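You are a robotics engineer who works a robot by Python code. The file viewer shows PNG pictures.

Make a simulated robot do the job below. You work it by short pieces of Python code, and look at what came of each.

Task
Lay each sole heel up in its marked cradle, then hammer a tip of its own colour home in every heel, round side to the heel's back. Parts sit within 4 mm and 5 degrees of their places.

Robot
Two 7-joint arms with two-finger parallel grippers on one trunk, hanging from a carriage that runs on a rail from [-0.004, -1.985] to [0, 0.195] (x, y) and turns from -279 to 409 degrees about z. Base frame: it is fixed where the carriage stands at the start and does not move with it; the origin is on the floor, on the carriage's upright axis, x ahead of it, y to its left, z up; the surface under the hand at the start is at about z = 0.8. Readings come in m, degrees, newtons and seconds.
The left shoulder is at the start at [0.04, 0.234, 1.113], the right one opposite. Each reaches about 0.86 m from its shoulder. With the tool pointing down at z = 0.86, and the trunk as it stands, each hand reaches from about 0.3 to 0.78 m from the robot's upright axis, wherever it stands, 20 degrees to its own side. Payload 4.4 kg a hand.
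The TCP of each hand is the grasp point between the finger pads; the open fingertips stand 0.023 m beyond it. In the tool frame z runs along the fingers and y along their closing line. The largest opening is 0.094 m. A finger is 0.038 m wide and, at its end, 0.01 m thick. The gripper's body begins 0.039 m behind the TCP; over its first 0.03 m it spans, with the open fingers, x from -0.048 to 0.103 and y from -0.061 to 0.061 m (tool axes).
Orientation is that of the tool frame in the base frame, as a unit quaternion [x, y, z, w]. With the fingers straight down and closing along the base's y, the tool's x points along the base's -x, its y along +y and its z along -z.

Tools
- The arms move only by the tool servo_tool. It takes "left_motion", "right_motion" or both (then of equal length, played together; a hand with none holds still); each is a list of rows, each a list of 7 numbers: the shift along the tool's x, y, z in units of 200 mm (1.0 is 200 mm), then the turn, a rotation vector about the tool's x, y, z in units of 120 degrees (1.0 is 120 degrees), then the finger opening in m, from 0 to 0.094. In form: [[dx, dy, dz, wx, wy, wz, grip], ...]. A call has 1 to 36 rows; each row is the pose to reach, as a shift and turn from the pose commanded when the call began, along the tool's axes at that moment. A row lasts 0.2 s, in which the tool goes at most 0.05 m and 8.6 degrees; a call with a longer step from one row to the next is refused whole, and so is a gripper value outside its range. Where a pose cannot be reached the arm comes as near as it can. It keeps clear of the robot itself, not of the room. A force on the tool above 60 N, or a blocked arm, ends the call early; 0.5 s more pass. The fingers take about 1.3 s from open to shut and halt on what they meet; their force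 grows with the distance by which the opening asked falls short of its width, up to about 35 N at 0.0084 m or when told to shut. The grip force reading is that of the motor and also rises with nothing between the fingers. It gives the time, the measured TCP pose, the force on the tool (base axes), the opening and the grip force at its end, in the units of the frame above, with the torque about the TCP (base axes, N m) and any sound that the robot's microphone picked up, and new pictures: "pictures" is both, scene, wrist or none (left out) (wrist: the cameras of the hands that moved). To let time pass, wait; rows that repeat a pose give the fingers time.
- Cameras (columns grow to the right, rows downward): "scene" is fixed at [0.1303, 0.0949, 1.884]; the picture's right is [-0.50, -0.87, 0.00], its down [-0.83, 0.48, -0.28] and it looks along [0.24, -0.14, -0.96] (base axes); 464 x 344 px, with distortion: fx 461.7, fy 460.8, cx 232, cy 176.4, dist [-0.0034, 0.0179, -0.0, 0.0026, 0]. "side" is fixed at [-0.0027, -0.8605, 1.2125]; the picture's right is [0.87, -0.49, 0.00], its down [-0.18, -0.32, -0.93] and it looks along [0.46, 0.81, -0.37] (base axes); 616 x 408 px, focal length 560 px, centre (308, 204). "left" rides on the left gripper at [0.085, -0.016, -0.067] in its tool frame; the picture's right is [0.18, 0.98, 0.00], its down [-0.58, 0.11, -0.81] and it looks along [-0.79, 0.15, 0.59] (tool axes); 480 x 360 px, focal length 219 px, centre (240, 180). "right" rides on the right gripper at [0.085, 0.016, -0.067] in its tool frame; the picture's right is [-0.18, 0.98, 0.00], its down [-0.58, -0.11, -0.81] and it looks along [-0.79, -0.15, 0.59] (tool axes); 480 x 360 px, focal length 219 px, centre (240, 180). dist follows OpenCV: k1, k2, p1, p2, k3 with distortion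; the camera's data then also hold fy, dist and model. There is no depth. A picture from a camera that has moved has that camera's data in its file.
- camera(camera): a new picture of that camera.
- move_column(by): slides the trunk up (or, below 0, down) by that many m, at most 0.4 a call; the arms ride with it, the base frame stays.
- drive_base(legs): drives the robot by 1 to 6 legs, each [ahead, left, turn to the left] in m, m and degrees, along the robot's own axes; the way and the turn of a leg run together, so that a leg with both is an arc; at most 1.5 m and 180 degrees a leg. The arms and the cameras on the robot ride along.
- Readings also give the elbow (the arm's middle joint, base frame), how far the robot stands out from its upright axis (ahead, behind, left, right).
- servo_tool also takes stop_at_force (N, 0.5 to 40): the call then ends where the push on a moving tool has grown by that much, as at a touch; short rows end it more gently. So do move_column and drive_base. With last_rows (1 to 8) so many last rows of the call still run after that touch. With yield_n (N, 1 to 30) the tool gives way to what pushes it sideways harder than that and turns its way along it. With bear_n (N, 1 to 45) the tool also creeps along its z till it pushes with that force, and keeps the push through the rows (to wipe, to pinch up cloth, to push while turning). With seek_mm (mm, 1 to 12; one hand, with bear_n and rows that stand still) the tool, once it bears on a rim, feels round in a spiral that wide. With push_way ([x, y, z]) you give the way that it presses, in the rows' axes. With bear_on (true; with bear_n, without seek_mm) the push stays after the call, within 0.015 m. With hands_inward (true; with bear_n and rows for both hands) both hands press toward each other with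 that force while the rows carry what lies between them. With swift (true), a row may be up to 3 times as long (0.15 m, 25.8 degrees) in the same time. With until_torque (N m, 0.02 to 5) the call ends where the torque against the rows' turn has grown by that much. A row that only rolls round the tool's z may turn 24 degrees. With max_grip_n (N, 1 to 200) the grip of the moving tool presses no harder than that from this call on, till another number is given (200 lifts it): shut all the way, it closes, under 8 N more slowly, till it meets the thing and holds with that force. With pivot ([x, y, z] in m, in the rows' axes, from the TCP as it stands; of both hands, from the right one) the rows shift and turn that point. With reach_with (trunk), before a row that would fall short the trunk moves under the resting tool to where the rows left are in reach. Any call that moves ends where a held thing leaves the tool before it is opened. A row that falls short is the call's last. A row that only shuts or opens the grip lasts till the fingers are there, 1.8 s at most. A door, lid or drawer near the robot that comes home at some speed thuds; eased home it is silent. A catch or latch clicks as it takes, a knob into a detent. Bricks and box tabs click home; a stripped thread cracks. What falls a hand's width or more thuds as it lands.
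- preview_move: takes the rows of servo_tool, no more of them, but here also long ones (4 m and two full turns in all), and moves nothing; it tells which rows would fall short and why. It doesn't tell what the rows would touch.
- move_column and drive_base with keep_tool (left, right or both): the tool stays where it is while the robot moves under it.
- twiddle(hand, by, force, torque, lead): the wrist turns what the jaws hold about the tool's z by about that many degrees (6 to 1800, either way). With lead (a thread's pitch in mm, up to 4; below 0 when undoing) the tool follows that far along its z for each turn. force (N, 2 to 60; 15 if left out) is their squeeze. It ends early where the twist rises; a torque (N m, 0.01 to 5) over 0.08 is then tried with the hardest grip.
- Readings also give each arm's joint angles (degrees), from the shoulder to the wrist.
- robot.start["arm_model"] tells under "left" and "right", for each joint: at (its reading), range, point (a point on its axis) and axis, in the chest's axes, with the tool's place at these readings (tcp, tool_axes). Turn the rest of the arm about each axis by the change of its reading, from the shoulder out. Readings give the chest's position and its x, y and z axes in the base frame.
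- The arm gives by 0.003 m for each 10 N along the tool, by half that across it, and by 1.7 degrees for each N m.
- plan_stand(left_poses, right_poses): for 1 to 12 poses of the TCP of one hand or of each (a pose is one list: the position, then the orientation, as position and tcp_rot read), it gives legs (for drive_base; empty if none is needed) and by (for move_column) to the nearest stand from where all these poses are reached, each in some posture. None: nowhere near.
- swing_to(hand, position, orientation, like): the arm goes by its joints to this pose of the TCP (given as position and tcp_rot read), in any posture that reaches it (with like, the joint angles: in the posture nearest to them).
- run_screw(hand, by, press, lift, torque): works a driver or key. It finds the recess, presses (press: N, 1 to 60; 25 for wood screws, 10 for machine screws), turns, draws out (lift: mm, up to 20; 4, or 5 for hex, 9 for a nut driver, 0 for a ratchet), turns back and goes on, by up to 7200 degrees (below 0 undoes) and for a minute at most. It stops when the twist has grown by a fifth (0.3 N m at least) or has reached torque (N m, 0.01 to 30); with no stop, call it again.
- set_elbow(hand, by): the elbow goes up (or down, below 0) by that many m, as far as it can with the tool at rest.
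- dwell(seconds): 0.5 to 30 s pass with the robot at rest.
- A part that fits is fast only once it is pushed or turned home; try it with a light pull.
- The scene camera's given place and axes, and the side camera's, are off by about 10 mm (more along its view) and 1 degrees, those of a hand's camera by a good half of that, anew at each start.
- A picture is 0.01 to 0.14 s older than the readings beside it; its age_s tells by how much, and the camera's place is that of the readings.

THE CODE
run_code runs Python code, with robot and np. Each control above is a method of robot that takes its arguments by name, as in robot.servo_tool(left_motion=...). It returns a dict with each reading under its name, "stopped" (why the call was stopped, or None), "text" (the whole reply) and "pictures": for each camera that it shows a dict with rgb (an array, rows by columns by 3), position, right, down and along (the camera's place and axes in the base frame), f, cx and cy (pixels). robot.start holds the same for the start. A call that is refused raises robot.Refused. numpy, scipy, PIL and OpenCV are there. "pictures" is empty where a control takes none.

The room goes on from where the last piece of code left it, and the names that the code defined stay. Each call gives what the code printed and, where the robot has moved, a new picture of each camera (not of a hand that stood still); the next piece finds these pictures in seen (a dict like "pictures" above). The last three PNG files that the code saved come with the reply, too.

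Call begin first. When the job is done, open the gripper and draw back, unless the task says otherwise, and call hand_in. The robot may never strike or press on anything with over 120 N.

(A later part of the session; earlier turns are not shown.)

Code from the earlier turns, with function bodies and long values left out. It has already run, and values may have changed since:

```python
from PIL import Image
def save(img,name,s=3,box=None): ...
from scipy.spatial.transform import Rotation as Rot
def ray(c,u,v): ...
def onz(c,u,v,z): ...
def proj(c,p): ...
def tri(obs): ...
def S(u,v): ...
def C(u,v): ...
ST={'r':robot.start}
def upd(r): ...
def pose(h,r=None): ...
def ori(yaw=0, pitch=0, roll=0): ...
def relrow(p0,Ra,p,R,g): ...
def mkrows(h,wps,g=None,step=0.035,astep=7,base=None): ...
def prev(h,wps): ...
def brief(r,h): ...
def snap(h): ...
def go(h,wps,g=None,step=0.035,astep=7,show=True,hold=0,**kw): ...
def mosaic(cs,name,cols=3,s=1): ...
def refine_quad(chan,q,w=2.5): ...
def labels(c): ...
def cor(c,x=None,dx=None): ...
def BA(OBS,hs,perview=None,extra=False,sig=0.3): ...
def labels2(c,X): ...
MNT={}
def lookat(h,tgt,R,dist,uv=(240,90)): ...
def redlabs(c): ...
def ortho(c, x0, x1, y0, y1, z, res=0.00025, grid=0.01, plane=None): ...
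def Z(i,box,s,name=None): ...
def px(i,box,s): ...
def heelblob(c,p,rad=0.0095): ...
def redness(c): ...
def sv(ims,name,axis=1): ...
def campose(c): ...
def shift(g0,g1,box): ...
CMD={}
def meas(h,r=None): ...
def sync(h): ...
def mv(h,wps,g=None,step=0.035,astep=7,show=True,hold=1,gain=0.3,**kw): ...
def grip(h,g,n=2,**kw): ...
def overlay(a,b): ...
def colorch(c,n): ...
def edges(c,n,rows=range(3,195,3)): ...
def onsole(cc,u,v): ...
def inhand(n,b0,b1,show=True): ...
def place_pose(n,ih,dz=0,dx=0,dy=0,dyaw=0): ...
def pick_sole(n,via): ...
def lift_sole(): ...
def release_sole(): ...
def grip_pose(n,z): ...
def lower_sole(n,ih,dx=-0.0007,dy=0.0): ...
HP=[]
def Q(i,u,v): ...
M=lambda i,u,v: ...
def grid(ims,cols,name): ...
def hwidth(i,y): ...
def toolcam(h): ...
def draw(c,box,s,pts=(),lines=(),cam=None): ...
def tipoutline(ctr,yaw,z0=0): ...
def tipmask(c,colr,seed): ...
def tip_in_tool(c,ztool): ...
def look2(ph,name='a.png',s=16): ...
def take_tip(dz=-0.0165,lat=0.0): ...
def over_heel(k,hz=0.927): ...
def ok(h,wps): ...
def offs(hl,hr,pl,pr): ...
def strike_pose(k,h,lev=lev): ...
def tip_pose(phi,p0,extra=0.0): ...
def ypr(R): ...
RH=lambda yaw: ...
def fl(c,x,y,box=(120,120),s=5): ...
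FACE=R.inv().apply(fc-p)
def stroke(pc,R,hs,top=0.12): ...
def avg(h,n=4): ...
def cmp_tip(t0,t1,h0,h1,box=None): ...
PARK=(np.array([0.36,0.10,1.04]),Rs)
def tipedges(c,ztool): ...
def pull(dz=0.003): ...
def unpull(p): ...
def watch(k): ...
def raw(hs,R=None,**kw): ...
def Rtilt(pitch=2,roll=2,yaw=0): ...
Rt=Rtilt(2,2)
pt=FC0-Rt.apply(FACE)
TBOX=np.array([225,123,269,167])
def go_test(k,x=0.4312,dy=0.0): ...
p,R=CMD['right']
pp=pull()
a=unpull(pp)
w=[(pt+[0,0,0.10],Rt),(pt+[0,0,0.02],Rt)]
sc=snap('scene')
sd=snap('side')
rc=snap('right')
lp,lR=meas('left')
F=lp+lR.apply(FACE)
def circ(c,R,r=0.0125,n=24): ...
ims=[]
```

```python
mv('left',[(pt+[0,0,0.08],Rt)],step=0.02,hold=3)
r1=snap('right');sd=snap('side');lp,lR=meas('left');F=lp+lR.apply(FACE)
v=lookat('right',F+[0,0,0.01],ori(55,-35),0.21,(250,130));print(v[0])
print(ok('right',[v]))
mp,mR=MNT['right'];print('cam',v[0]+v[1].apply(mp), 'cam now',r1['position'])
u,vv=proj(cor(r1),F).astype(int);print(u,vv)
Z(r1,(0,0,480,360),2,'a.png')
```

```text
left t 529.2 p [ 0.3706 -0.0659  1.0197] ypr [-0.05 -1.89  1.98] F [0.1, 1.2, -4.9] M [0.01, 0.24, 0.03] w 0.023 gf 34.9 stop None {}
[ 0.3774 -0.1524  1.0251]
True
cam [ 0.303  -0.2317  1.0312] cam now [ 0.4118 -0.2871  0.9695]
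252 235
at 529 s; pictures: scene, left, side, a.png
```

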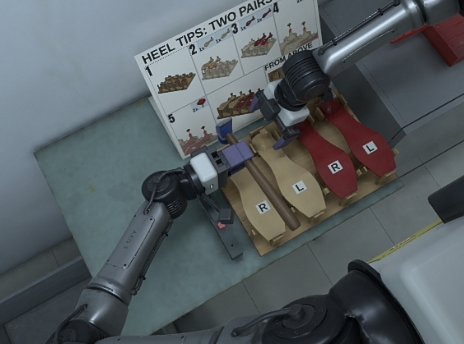

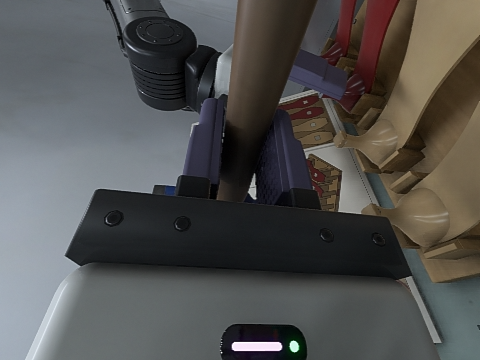

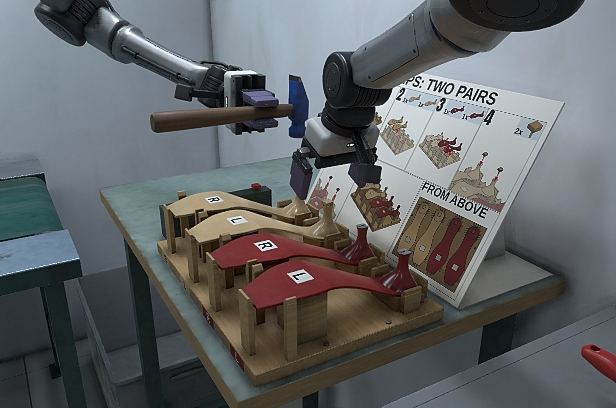

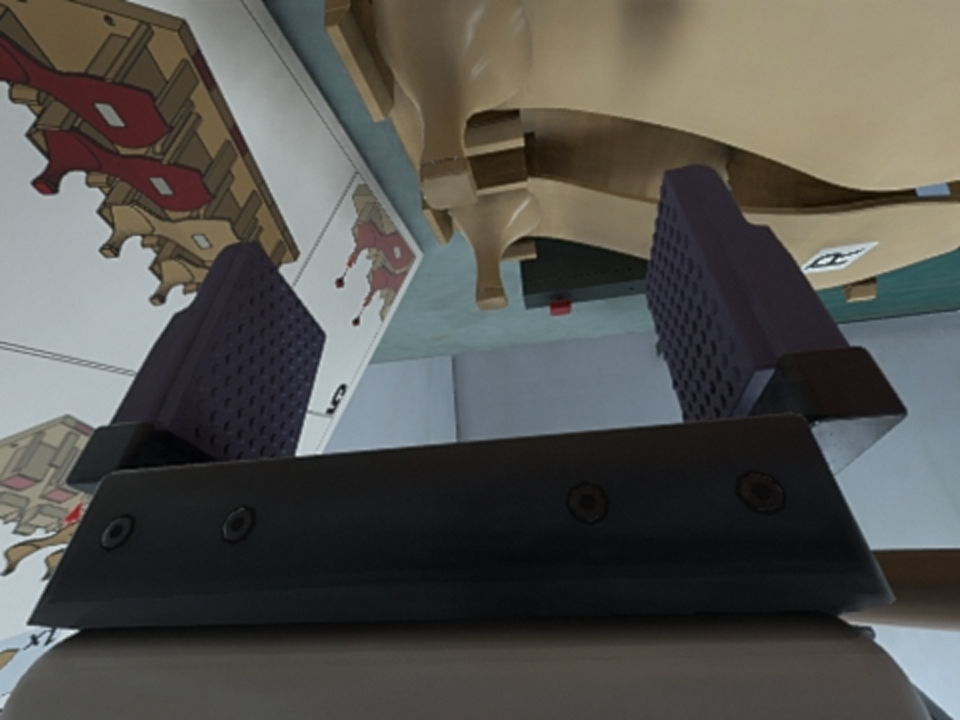

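```python
def see_face(F,yaws=(90,48),dist=0.27):
    cs=[]
    for yw in yaws:
        v=lookat('right',F+[0,0,0.03],ori(yw,-40),dist,(250,150));print(v[0])
        if not ok('right',[v]): continue
        mv('right',[v],step=0.025,hold=3);cs.append(snap('right'))
    return cs
mv('right',[([0.426,-0.22,0.98],None)],step=0.02)
cs=see_face(F)
ims=[];BX=[]
for c in cs:
    u,v=proj(cor(c),F+[0,0,0.03]).astype(int);box=np.array([u-45,v-55,u+45,v+55]);print(box);BX.append(box)
    ims.append(draw(c,box,9,[F],[circ(F,lR),[F,F+lR.apply([0,-0.1,0])]]))
sv(ims,'a.png')
```

```text
right t 530.5 p [ 0.426  -0.2189  0.9789] ypr [ 90.06 -22.14   0.2 ] F [0.2, 0.6, 0.3] M [0.0, 0.0, 0.01] w 0.094 gf 0.1 stop None {}
[ 0.4244 -0.2351  1.0228]
right t 531.8 p [ 0.4248 -0.2356  1.024 ] ypr [ 89.99 -40.3   -0.13] F [0.8, 0.4, 0.2] M [0.04, 0.0, -0.01] w 0.094 gf 0.1 stop None {}
[ 0.3191 -0.1885  1.0228]
right t 533.7 p [ 0.3185 -0.1872  1.0229] ypr [ 47.93 -39.86  -0.06] F [-0.6, 0.2, 0.1] M [0.03, 0.0, 0.01] w 0.094 gf 0.0 stop None {}
[201  89 291 199]
[200  92 290 202]
at 534 s; pictures: scene, right, side, a.png
```

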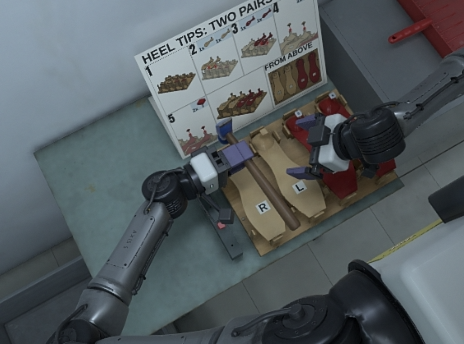

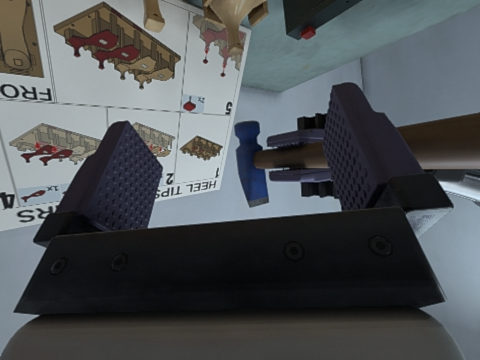

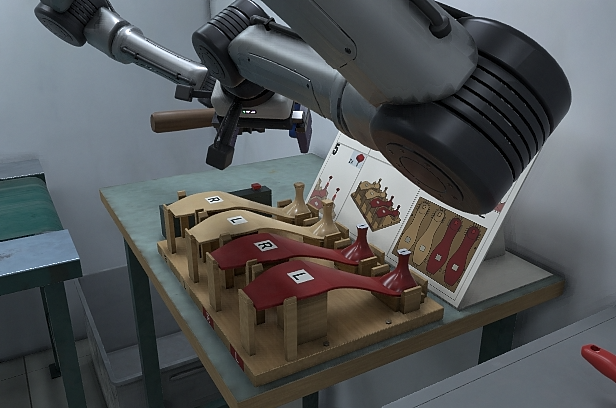

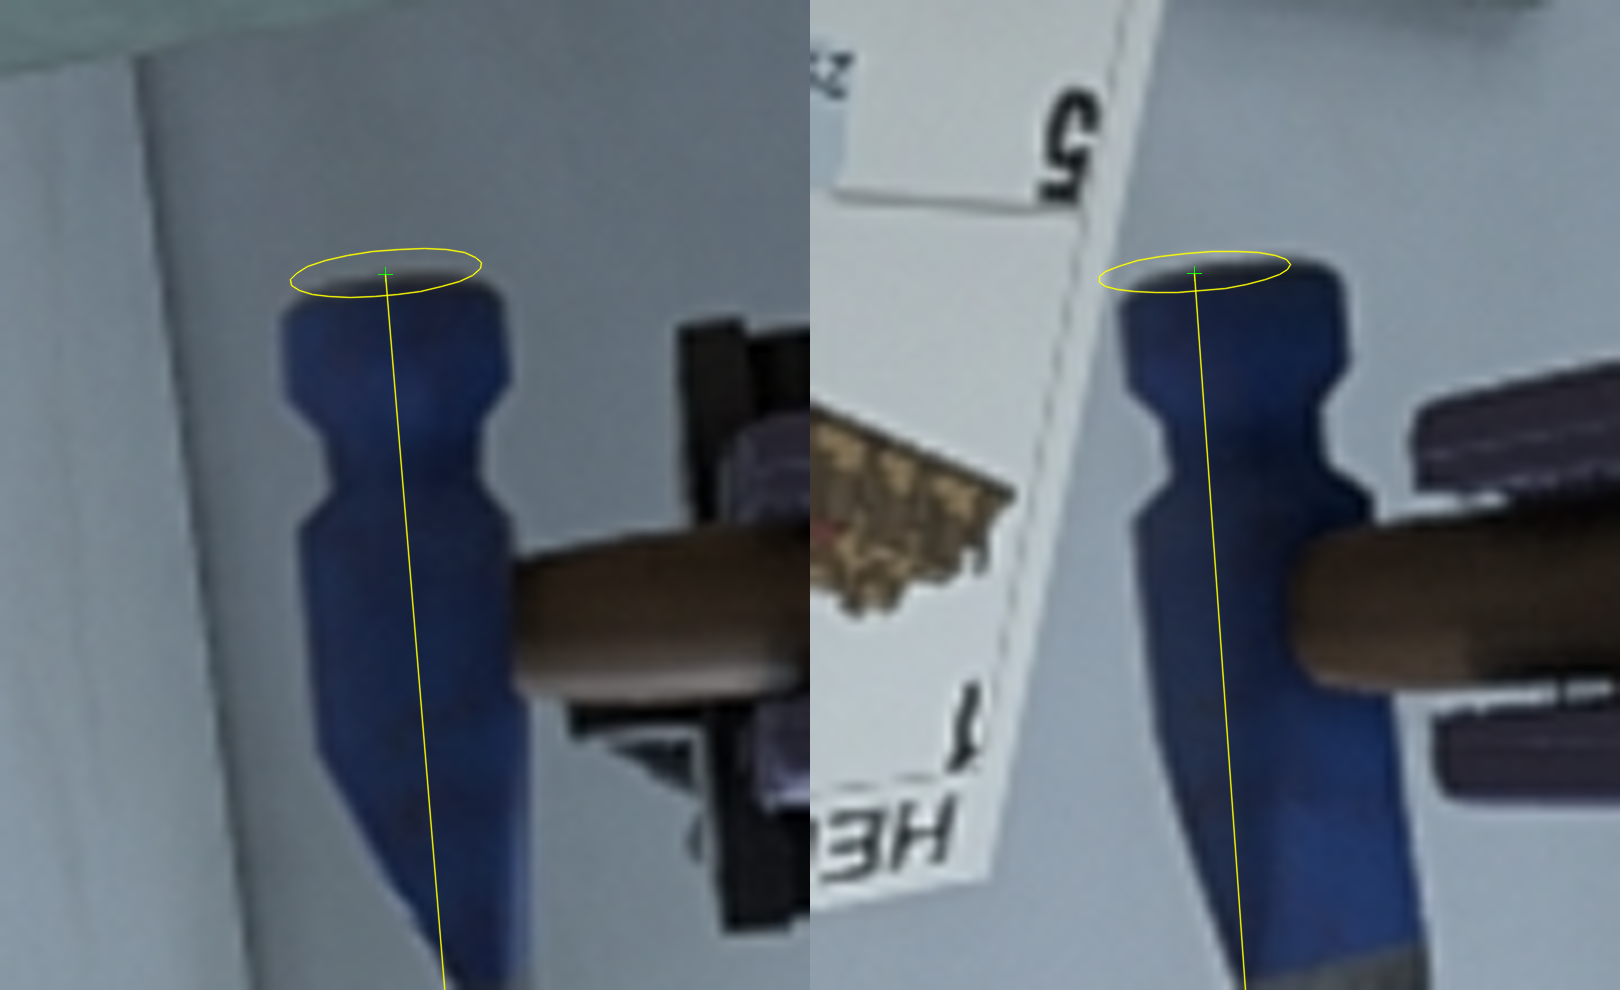

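```python
def px(i,x,y,s=9): return (cor(cs[i]),BX[i][0]+(x+0.5)/s-0.5,BX[i][1]+(y+0.5)/s-0.5)
for nm,a,b in (('face',(391,287),(420,272)),('poll',(397,345),(426,328)),('neck',(403,455),(435,440))):
    P,e=tri([px(0,*a),px(1,*b)]);print(nm,P,e,lR.inv().apply(P-lp))
print(FACE,F)
mv('right',[([0.40,-0.22,1.02],ori(80,-25))],step=0.025)
v=lookat('right',HP[0]+[0,0,0.025],ori(90,-22),0.20,(250,175));v=(v[0]+[0,-0.02,0.006],v[1])
mv('right',[([0.426,-0.2,0.98],ori(90,-22)),v],step=0.02,hold=2)
```

```text
face [ 0.4326 -0.0682  0.9696] [0.43, 0.43] [-0.0636  0.048   0.0039]
poll [ 0.4327 -0.0682  0.9771] [0.6, 0.6] [-0.0635  0.0404  0.0037]
neck [ 0.4337 -0.0681  0.9917] [0.55, 0.55] [-0.064   0.0258  0.003 ]
[-0.0635  0.0478  0.0104] [ 0.4325 -0.0747  0.9695]
right t 535.4 p [ 0.3998 -0.2217  1.0198] ypr [ 80.14 -25.27   0.09] F [-0.5, -0.8, -0.2] M [-0.04, 0.05, 0.01] w 0.094 gf 0.0 stop None {}
right t 537.0 p [ 0.4273 -0.1852  0.9384] ypr [ 90.26 -22.01   0.03] F [0.4, 0.3, 0.6] M [-0.01, 0.02, -0.01] w 0.094 gf 0.0 stop None {}
at 537 s; pictures: scene, right, side
```

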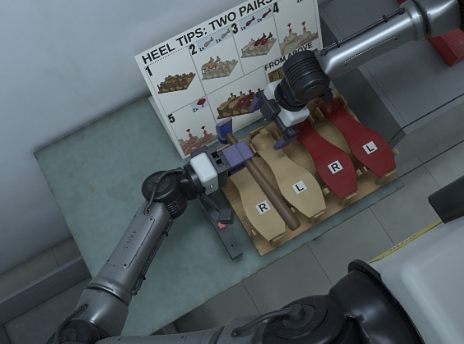

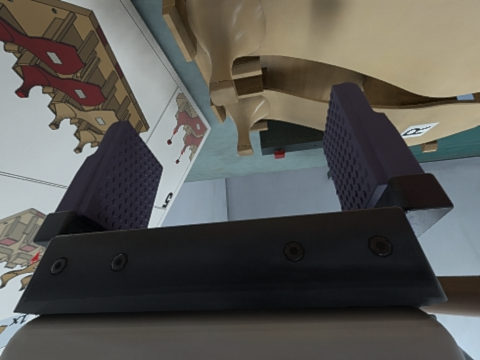

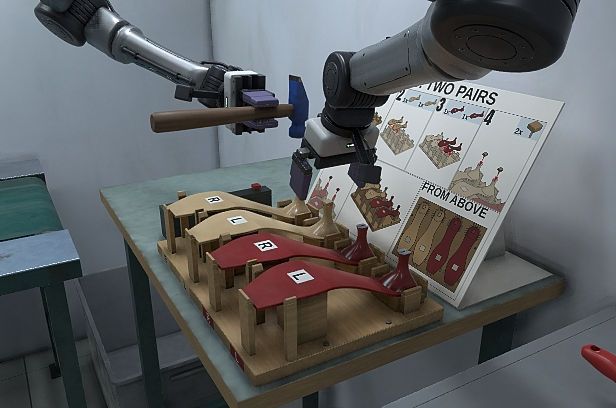

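```python
FACE=np.array([-0.0636,0.048,0.0039])
FC0=np.array([0.4318,-0.0756,0.889])
pt=FC0-Rt.apply(FACE);print(pt)
def stroke2(pc,R,hs,tq=0.5,top=0.14,dp=3):
    Rtop=Rot.from_euler('y',-dp,degrees=True)*R
    mv('left',[(pc+[0,0,top],Rtop)],step=0.02,hold=2,show=False)
    p0,Ra=CMD['left'];t0=ST['r']['time']
    rows=[relrow(p0,Ra,pc+[0,0,h],R,0.0) for h in hs]
    kw={} if tq is None else dict(until_torque=tq)
    r=upd(robot.servo_tool(left_motion=rows,swift=True,**kw))
    brief(r,'left');print('dt',round(r['time']-t0,2),[l for l in r['text'].split('\n') if not l.startswith(('left','right','chest','time','trunk','robot x','stands'))])
    if r['stopped']: sync('left')
    else: CMD['left']=(pc+[0,0,hs[-1]],R)
    return r
h0=snap('left')
r=stroke2(pt+[0,0,0.03],Rt,[-0.008,-0.008,0.07,0.14,0.14],tq=0.4)
h1=snap('left')
sv([Z(h0,(130,120,330,230),4),Z(h1,(130,120,330,230),4)],'b.png')
```

```text
[ 0.3699 -0.0734  0.9393]
left t 540.0 p [ 0.368  -0.0745  1.1081] ypr [ 0.03 -1.94  1.94] F [0.1, 0.3, -4.8] M [0.03, 0.2, 0.0] w 0.023 gf 35.1 stop None
dt 1.5 []
at 540 s; pictures: scene, left, side, b.png
```

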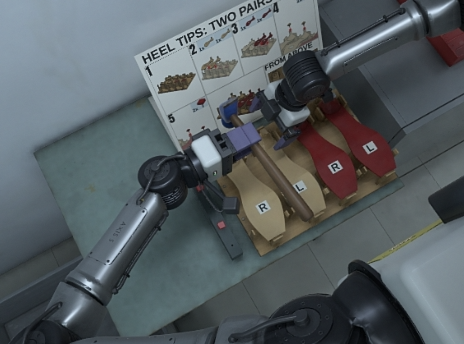

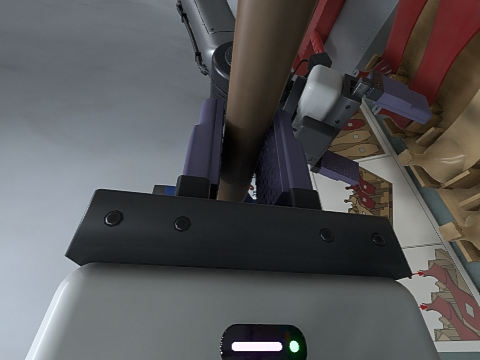

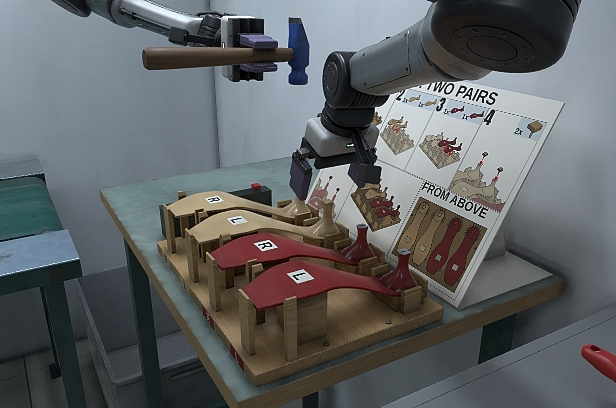

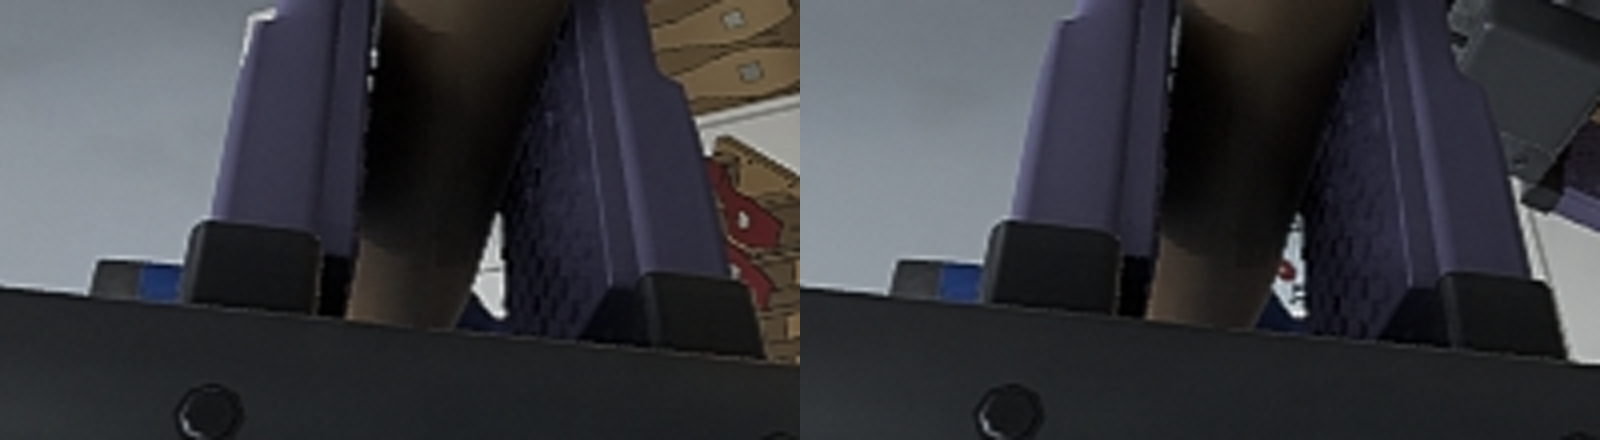

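```python
def blow(d,tq=0.4,hold=False,pcx=None,R=None):
    pcx=pt if pcx is None else pcx;R=Rt if R is None else R
    top=0.148-d
    t0=snap('right');h0=snap('left')
    r=stroke2(pcx,R,([-d,-d] if hold else [-d])+[top,top],tq=tq,top=top)
    t1=snap('right');h1=snap('left')
    f=lambda c:(255*(Z(c,TBOX,12)/255)**0.75).clip(0,255).astype(np.uint8)[::-1,::-1]
    sv([f(t0),f(t1),f({'rgb':overlay(t0['rgb'],t1['rgb'])})],'a.png')
    sv([Z(h0,(130,120,330,230),4),Z({'rgb':overlay(h0['rgb'],h1['rgb'])},(130,120,330,230),4)],'b.png')
    return r
r=blow(0.008)
```

```text
left t 542.2 p [ 0.3701 -0.0718  1.0758] ypr [ 0.28 -1.86  2.11] F [0.6, 0.5, -3.9] M [0.02, 0.2, 0.01] w 0.023 gf 34.6 stop None
dt 1.3 []
at 542 s; pictures: scene, left, side, a.png, b.png
```

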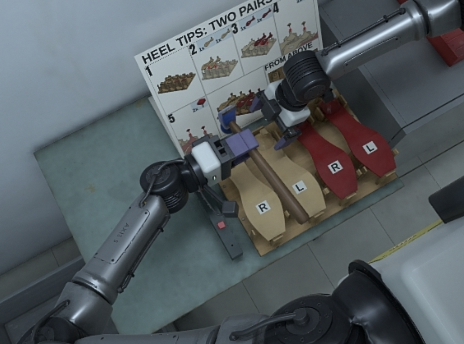

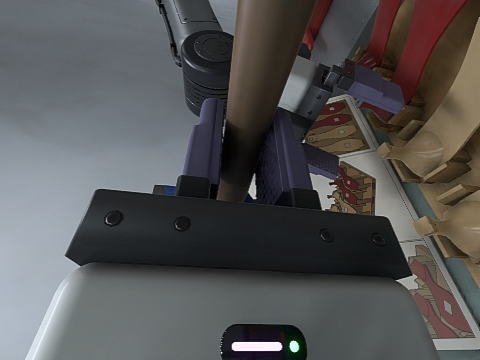

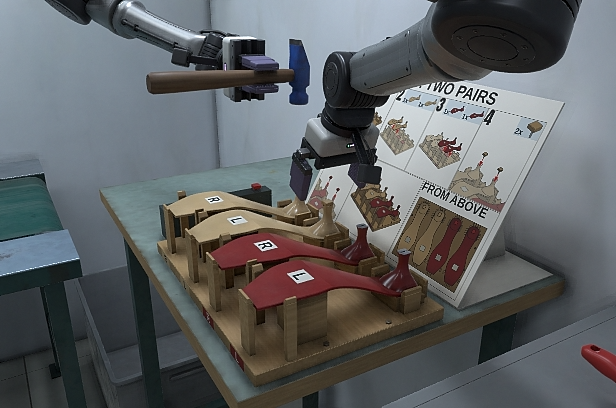

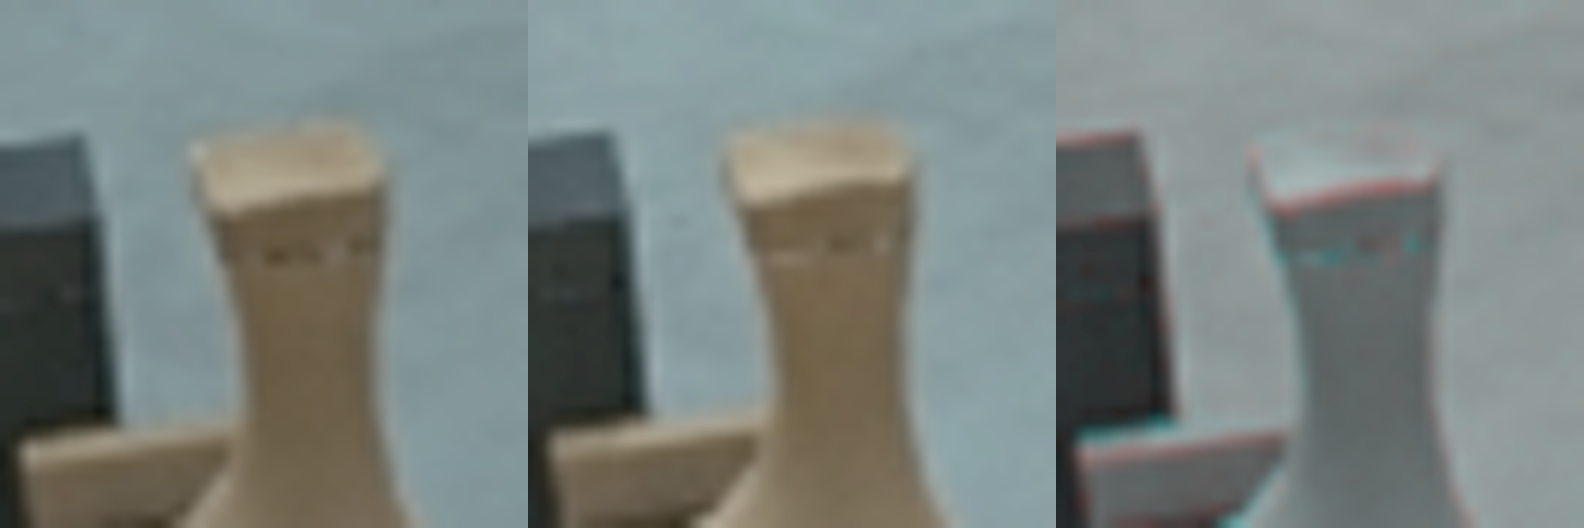

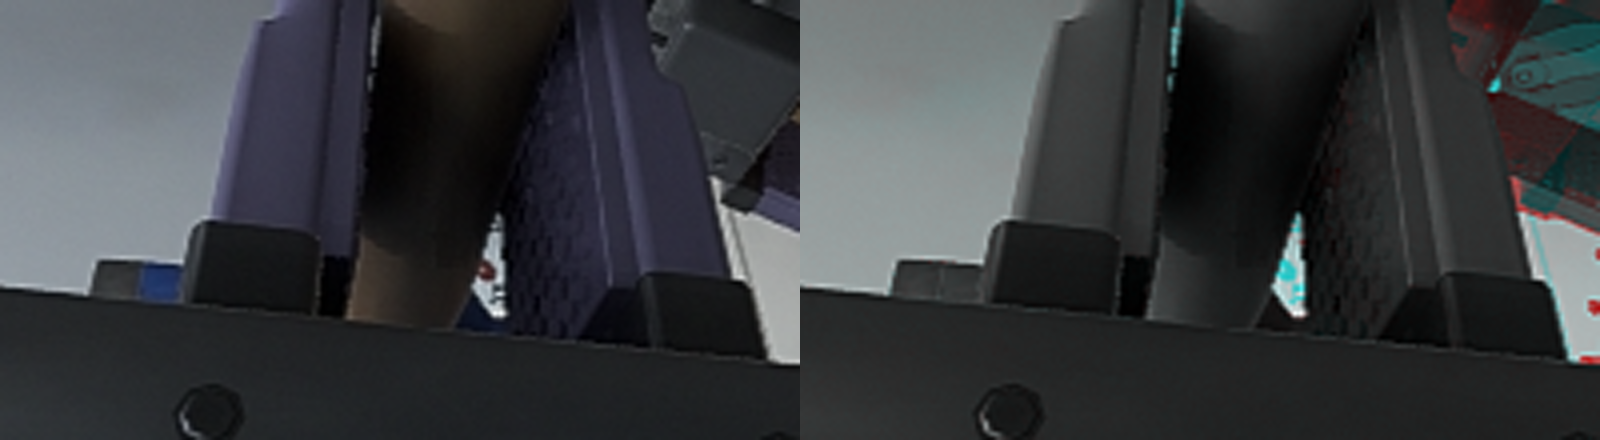

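```python
r=blow(0.008,hold=True)
print(r['chest position'])
```

```text
left t 544.1 p [ 0.371  -0.0761  0.9377] ypr [ 0.16 -0.16  1.13] F [-0.2, -0.6, -1.9] M [0.0, 0.0, -0.02] w 0.023 gf 34.5 stop stopped in row 3 (left hand): the torque grew by the amount asked; the commanded pose is now the measured one
dt 1.2 ['stopped in row 3 (left hand): the torque grew by the amount asked; the commanded pose is now the measured one']
[-0.0015, -0.2001, 1.3721]
at 544 s; pictures: scene, left, side, a.png, b.png
```

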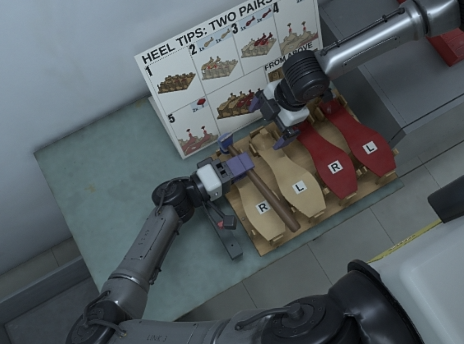

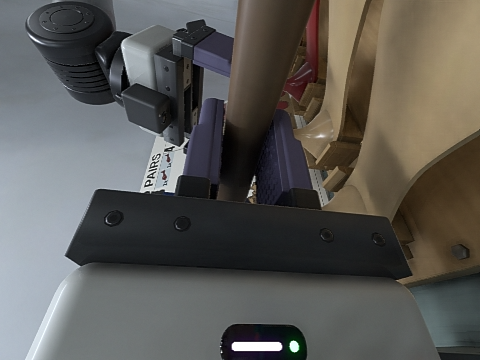

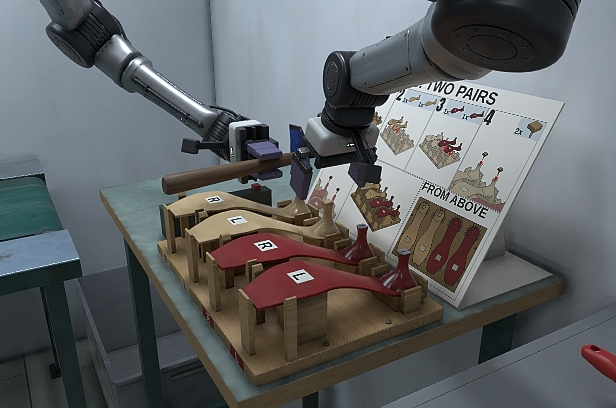

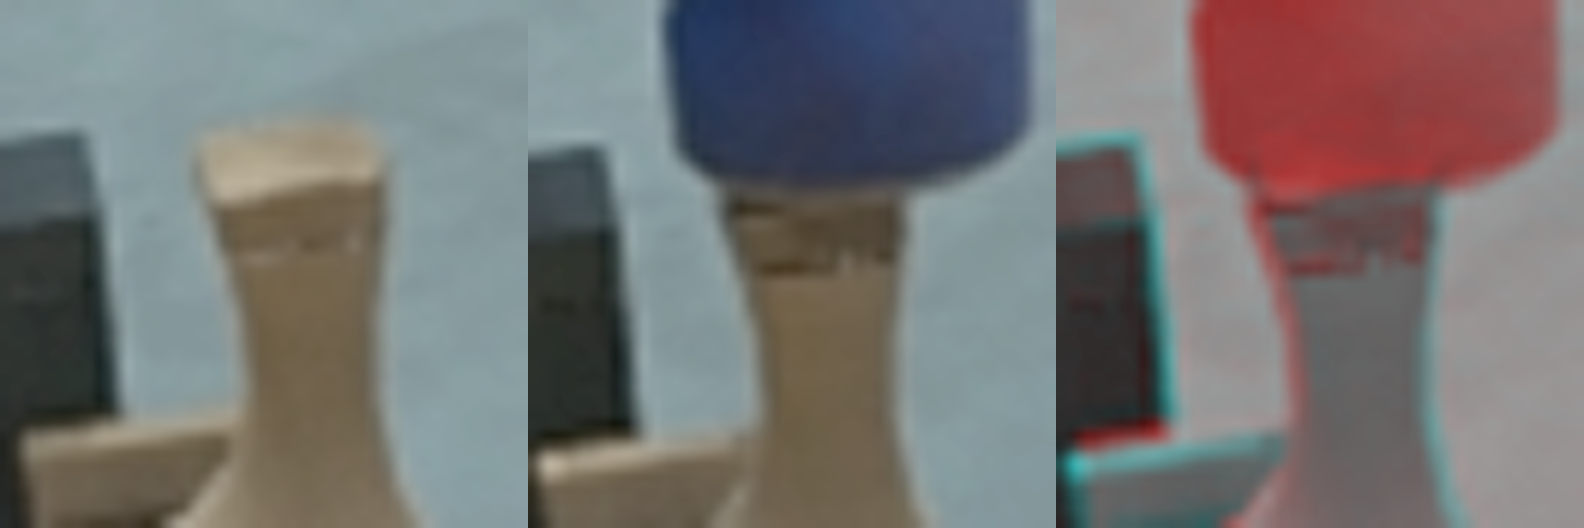

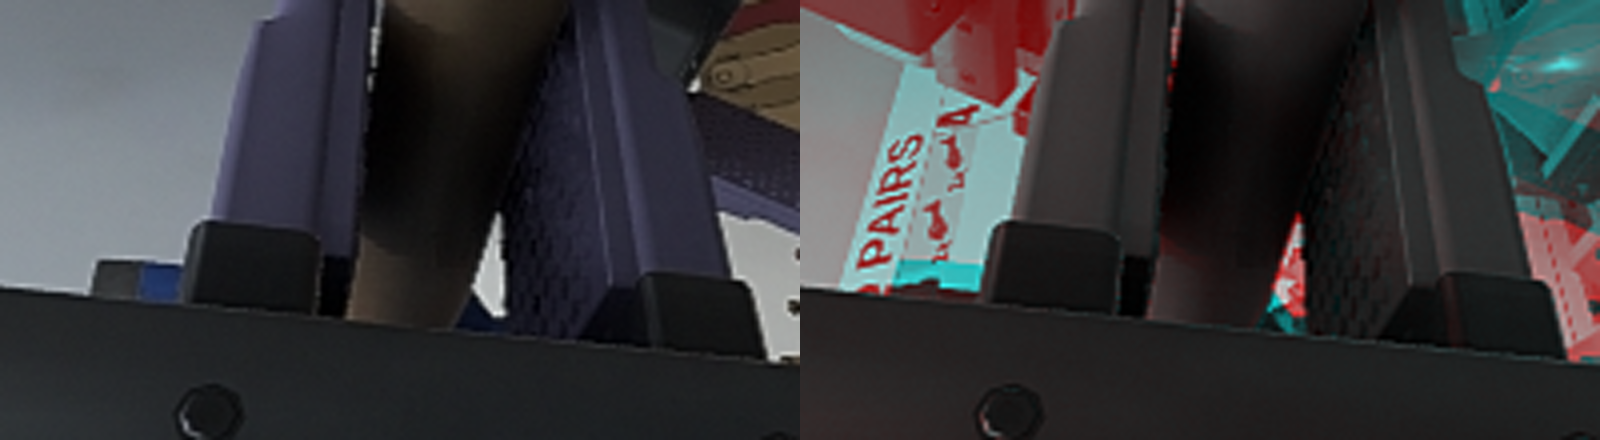

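```python
p,R=CMD['left']
mv('left',[(p+[0,0,0.01],R)],step=0.003,hold=1)
mv('left',[(pt+[0,0,0.08],Rt)],step=0.02,hold=3)
def handle_line(show=True):
    sc=snap('scene');lp,lR=meas('left');res=0.0005
    x0,x1,y0,y1=lp[0]-0.21,lp[0]+0.11,lp[1]-0.09,lp[1]+0.05
    im=ortho(sc,x0,x1,y0,y1,lp[2],res,grid=0)
    if show: save(ortho(sc,x0,x1,y0,y1,lp[2],0.00025),'b.png',1)
    return im,lp
im,lp=handle_line();print(lp)
sd=snap('side');Z(sd,(130,50,350,170),6,'a.png')
```

```text
left t 545.5 p [ 0.3716 -0.0739  0.9457] ypr [-0.11 -0.73  1.18] F [-0.4, 0.0, -5.0] M [0.01, 0.2, 0.02] w 0.0229 gf 35.1 stop None {}
left t 547.0 p [ 0.3693 -0.0712  1.018 ] ypr [ 0.03 -2.45  1.77] F [-0.5, -0.2, -5.2] M [0.04, 0.21, 0.0] w 0.0229 gf 35.1 stop None {}
[ 0.3693 -0.0712  1.018 ]
at 547 s; pictures: scene, left, side, b.png, a.png
```

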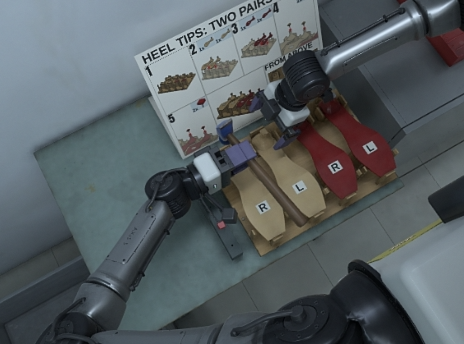

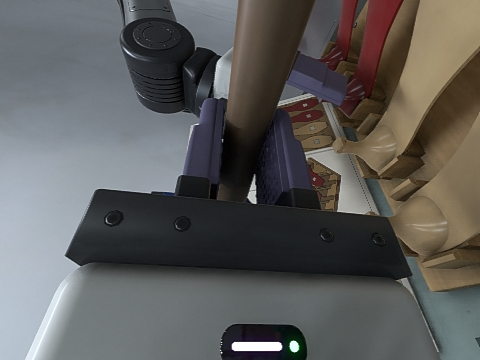

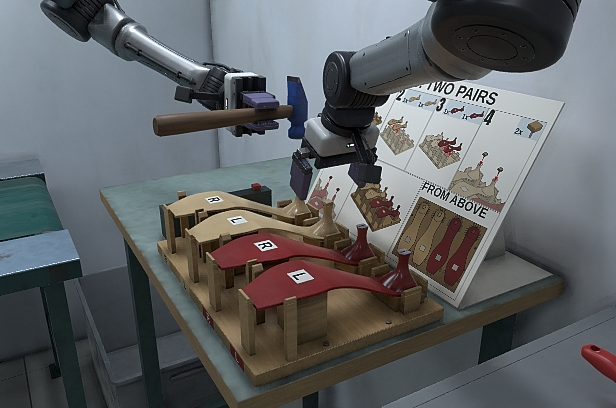

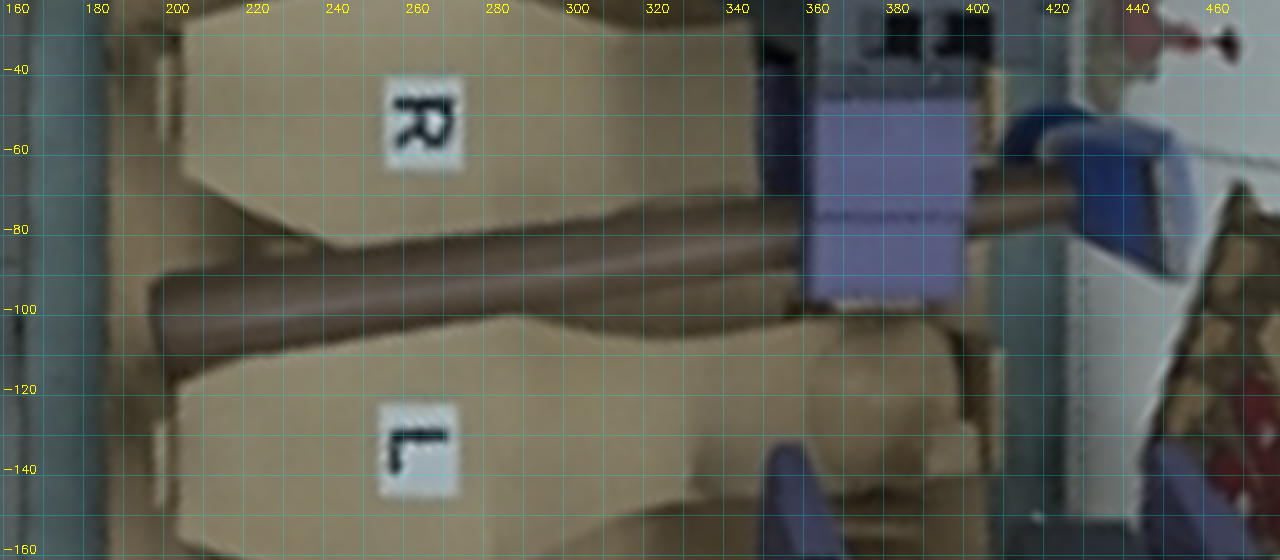

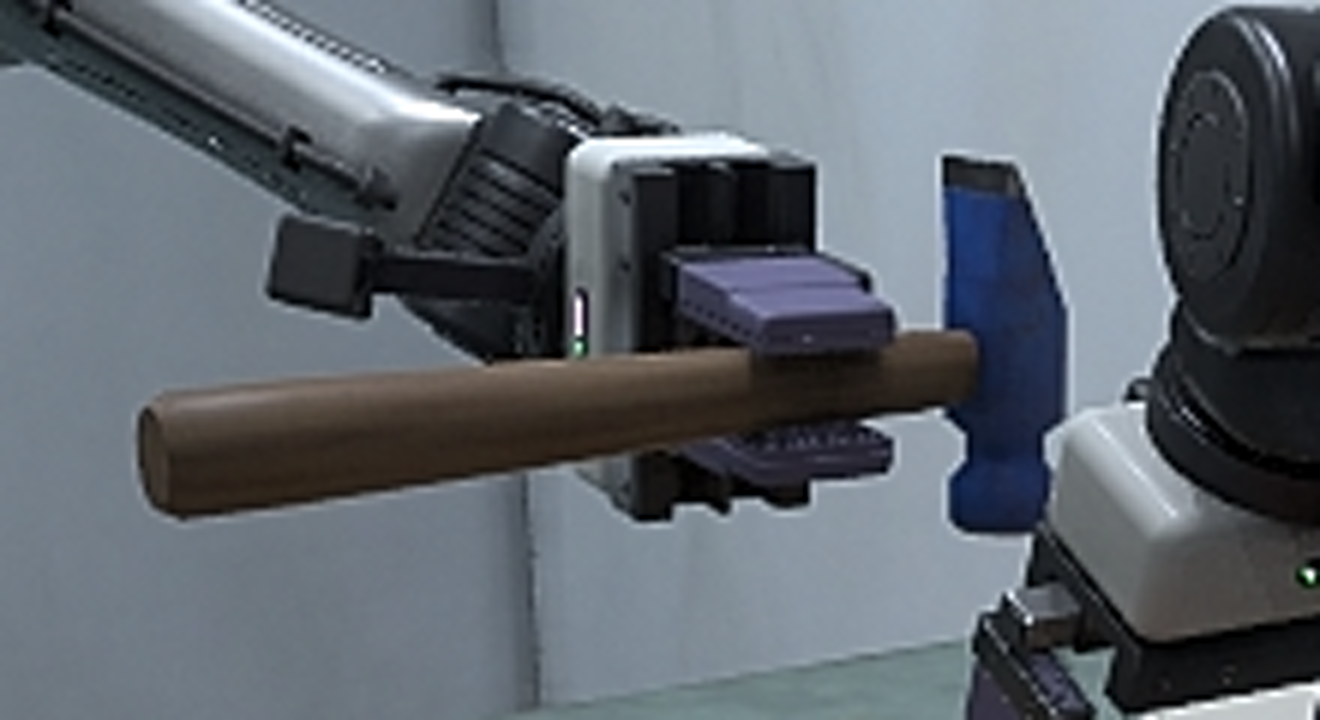

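```python
FACE=np.array([-0.063,0.048,-0.001]);pt=FC0-Rt.apply(FACE);print(pt)
print(ok('left',[(pt+[0,0,0.12],Rt),(pt+[0,0,-0.04],Rt)]))
H0=snap('left')
for d in (0.014,0.019,0.024):
    print(d);r=blow(d,tq=0.35)
    if r['stopped']: break
H1=snap('left')
sv([Z(H0,(130,120,330,230),4),Z({'rgb':overlay(H0['rgb'],H1['rgb'])},(130,120,330,230),4)],'b.png')
```

```text
[ 0.3705 -0.0783  0.9391]
True
0.014
left t 549.4 p [ 0.3701 -0.0791  1.0719] ypr [-0.29 -1.95  1.94] F [0.7, 0.9, -5.5] M [0.03, 0.22, -0.04] w 0.0229 gf 35.6 stop None
dt 1.3 []
0.019
left t 551.4 p [ 0.3662 -0.0779  1.0713] ypr [ 0.04 -1.94  2.11] F [-0.3, 0.1, -4.7] M [-0.01, 0.26, 0.04] w 0.0227 gf 35.3 stop None
dt 1.3 []
0.024
left t 553.4 p [ 0.3691 -0.0772  1.0662] ypr [-0.05 -1.7   2.11] F [0.1, 0.7, -4.9] M [-0.01, 0.22, -0.01] w 0.0227 gf 35.6 stop None
dt 1.3 []
at 553 s; pictures: scene, left, side, a.png, b.png
```

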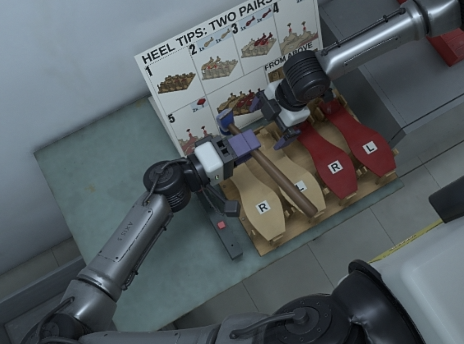

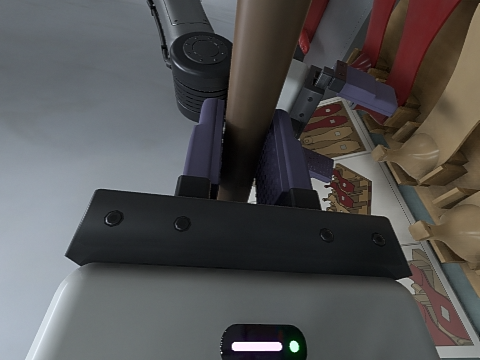

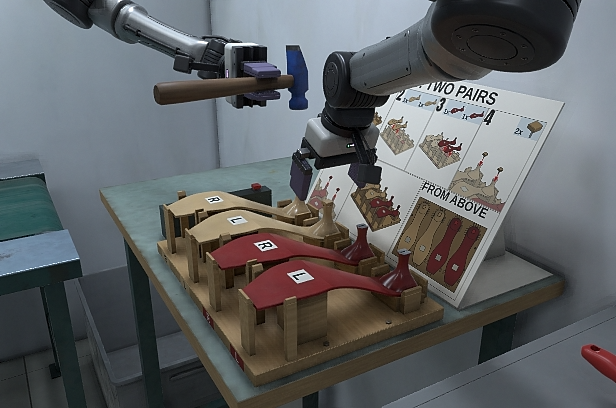

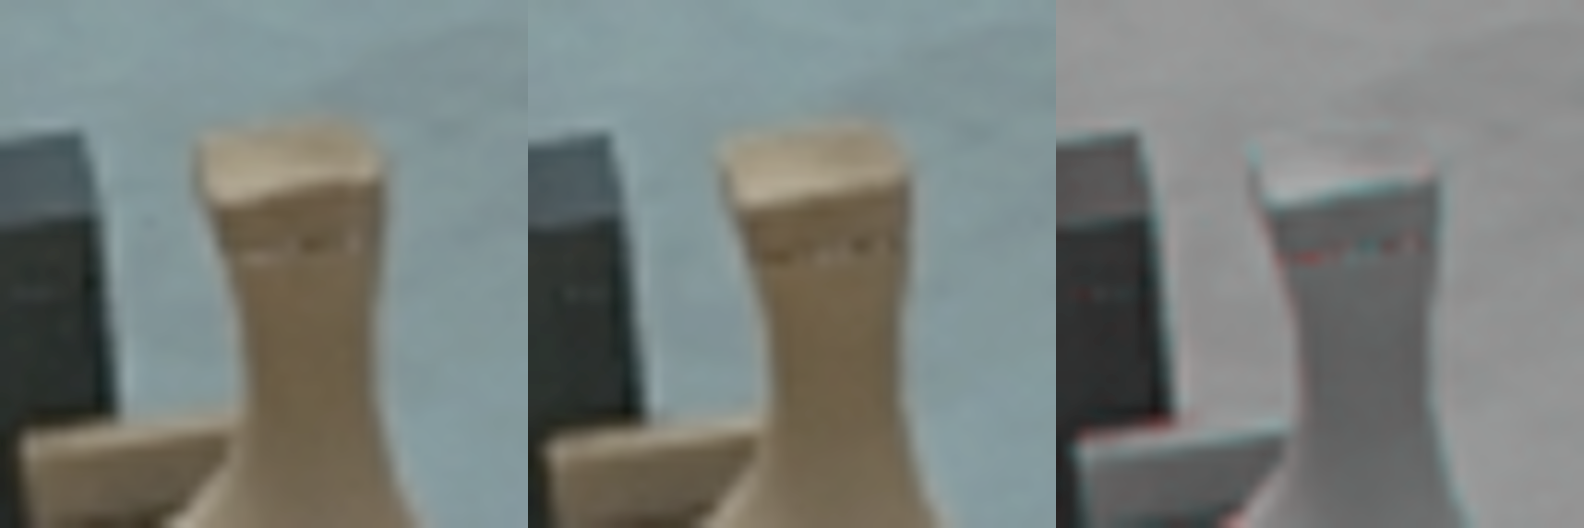

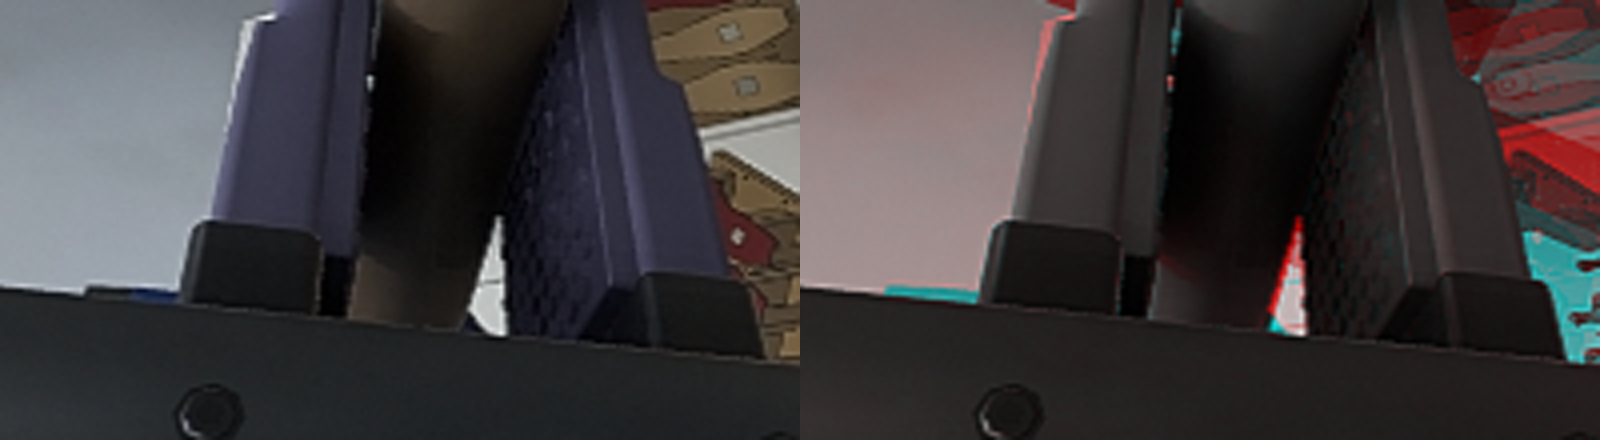

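```python
mv('left',[(pt+[0,0,0.08],Rt)],step=0.02,hold=2)
im,lp=handle_line();print(lp)
if ok('left',[PARK]): mv('left',[PARK],step=0.02,astep=4)
c=go_test(0)
```

```text
left t 554.7 p [ 0.3713 -0.077   1.0197] ypr [-0.15 -1.76  2.11] F [-0.2, -0.1, -4.6] M [-0.03, 0.22, 0.0] w 0.0227 gf 34.6 stop None {}
[ 0.3713 -0.077   1.0197]
left t 557.1 p [0.3612 0.1002 1.0396] ypr [ 0.01  0.01 -0.05] F [-0.4, 1.2, -4.6] M [-0.01, 0.19, 0.02] w 0.0227 gf 35.1 stop None {}
right t 561.4 p [ 0.4302 -0.0756  0.9295] ypr [0.3  0.13 0.  ] F [0.3, -0.6, -0.3] M [0.03, -0.03, 0.01] w 0.0339 gf 0.1 stop None {}
right t 565.2 p [ 0.4302 -0.0748  0.9099] ypr [ 0.16  0.25 -0.15] F [0.9, 0.9, 0.5] M [-0.01, 0.0, -0.03] w 0.0282 gf 0.1 stop None {}
at 565 s; pictures: scene, right, left, side, b.png, a.png
```

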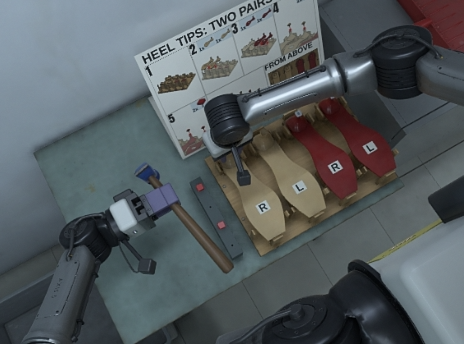

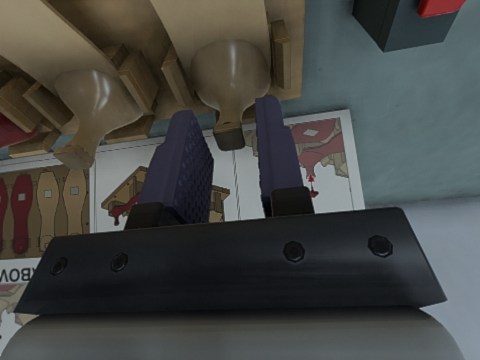

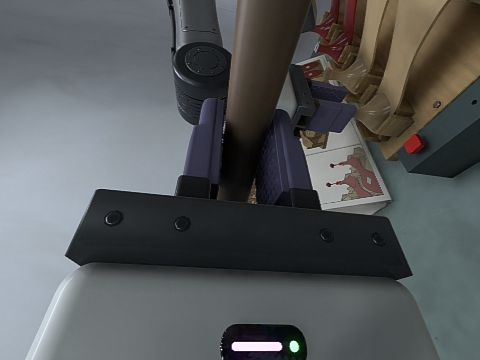

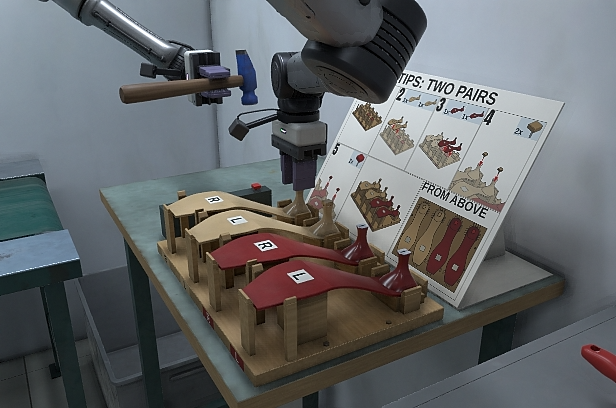

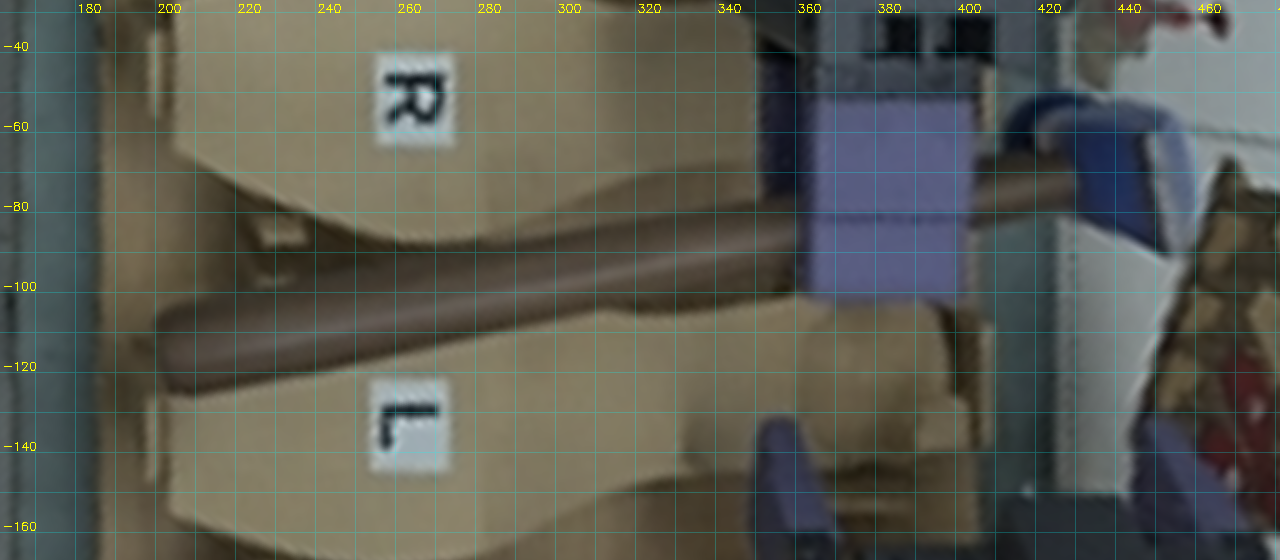

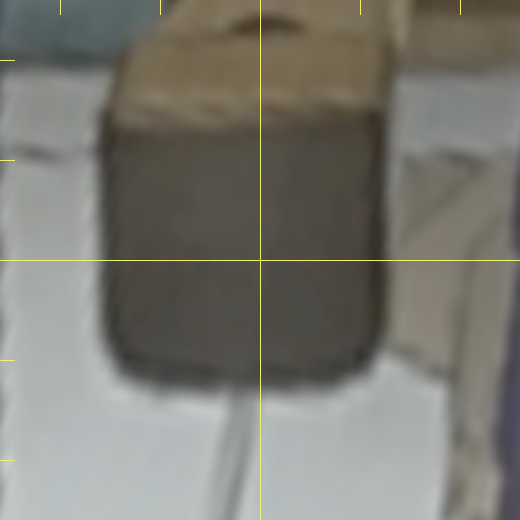

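```python
p,R=CMD['right'];mv('right',[(p+R.apply([0,-0.0005,0]),R)],hold=2,gain=0)
pp=pull()
```

```text
right t 566.4 p [ 0.4309 -0.0754  0.9106] ypr [ 0.24  0.25 -0.14] F [0.2, -0.8, 0.1] M [0.02, 0.02, 0.03] w 0.0282 gf 0.1 stop None {}
right t 568.0 p [ 0.4315 -0.0765  0.909 ] ypr [ 0.23 -0.11 -0.  ] F [-0.2, -0.1, -0.6] M [0.02, -0.02, 0.02] w 0.0145 gf 9.0 stop None
right t 570.0 p [ 0.4309 -0.0767  0.9135] ypr [ 0.28 -0.17 -0.05] F [-0.1, 0.9, -0.5] M [-0.01, -0.01, 0.03] w 0.0145 gf 9.7 stop None {}
at 570 s; pictures: scene, right, side, a.png, b.png
```

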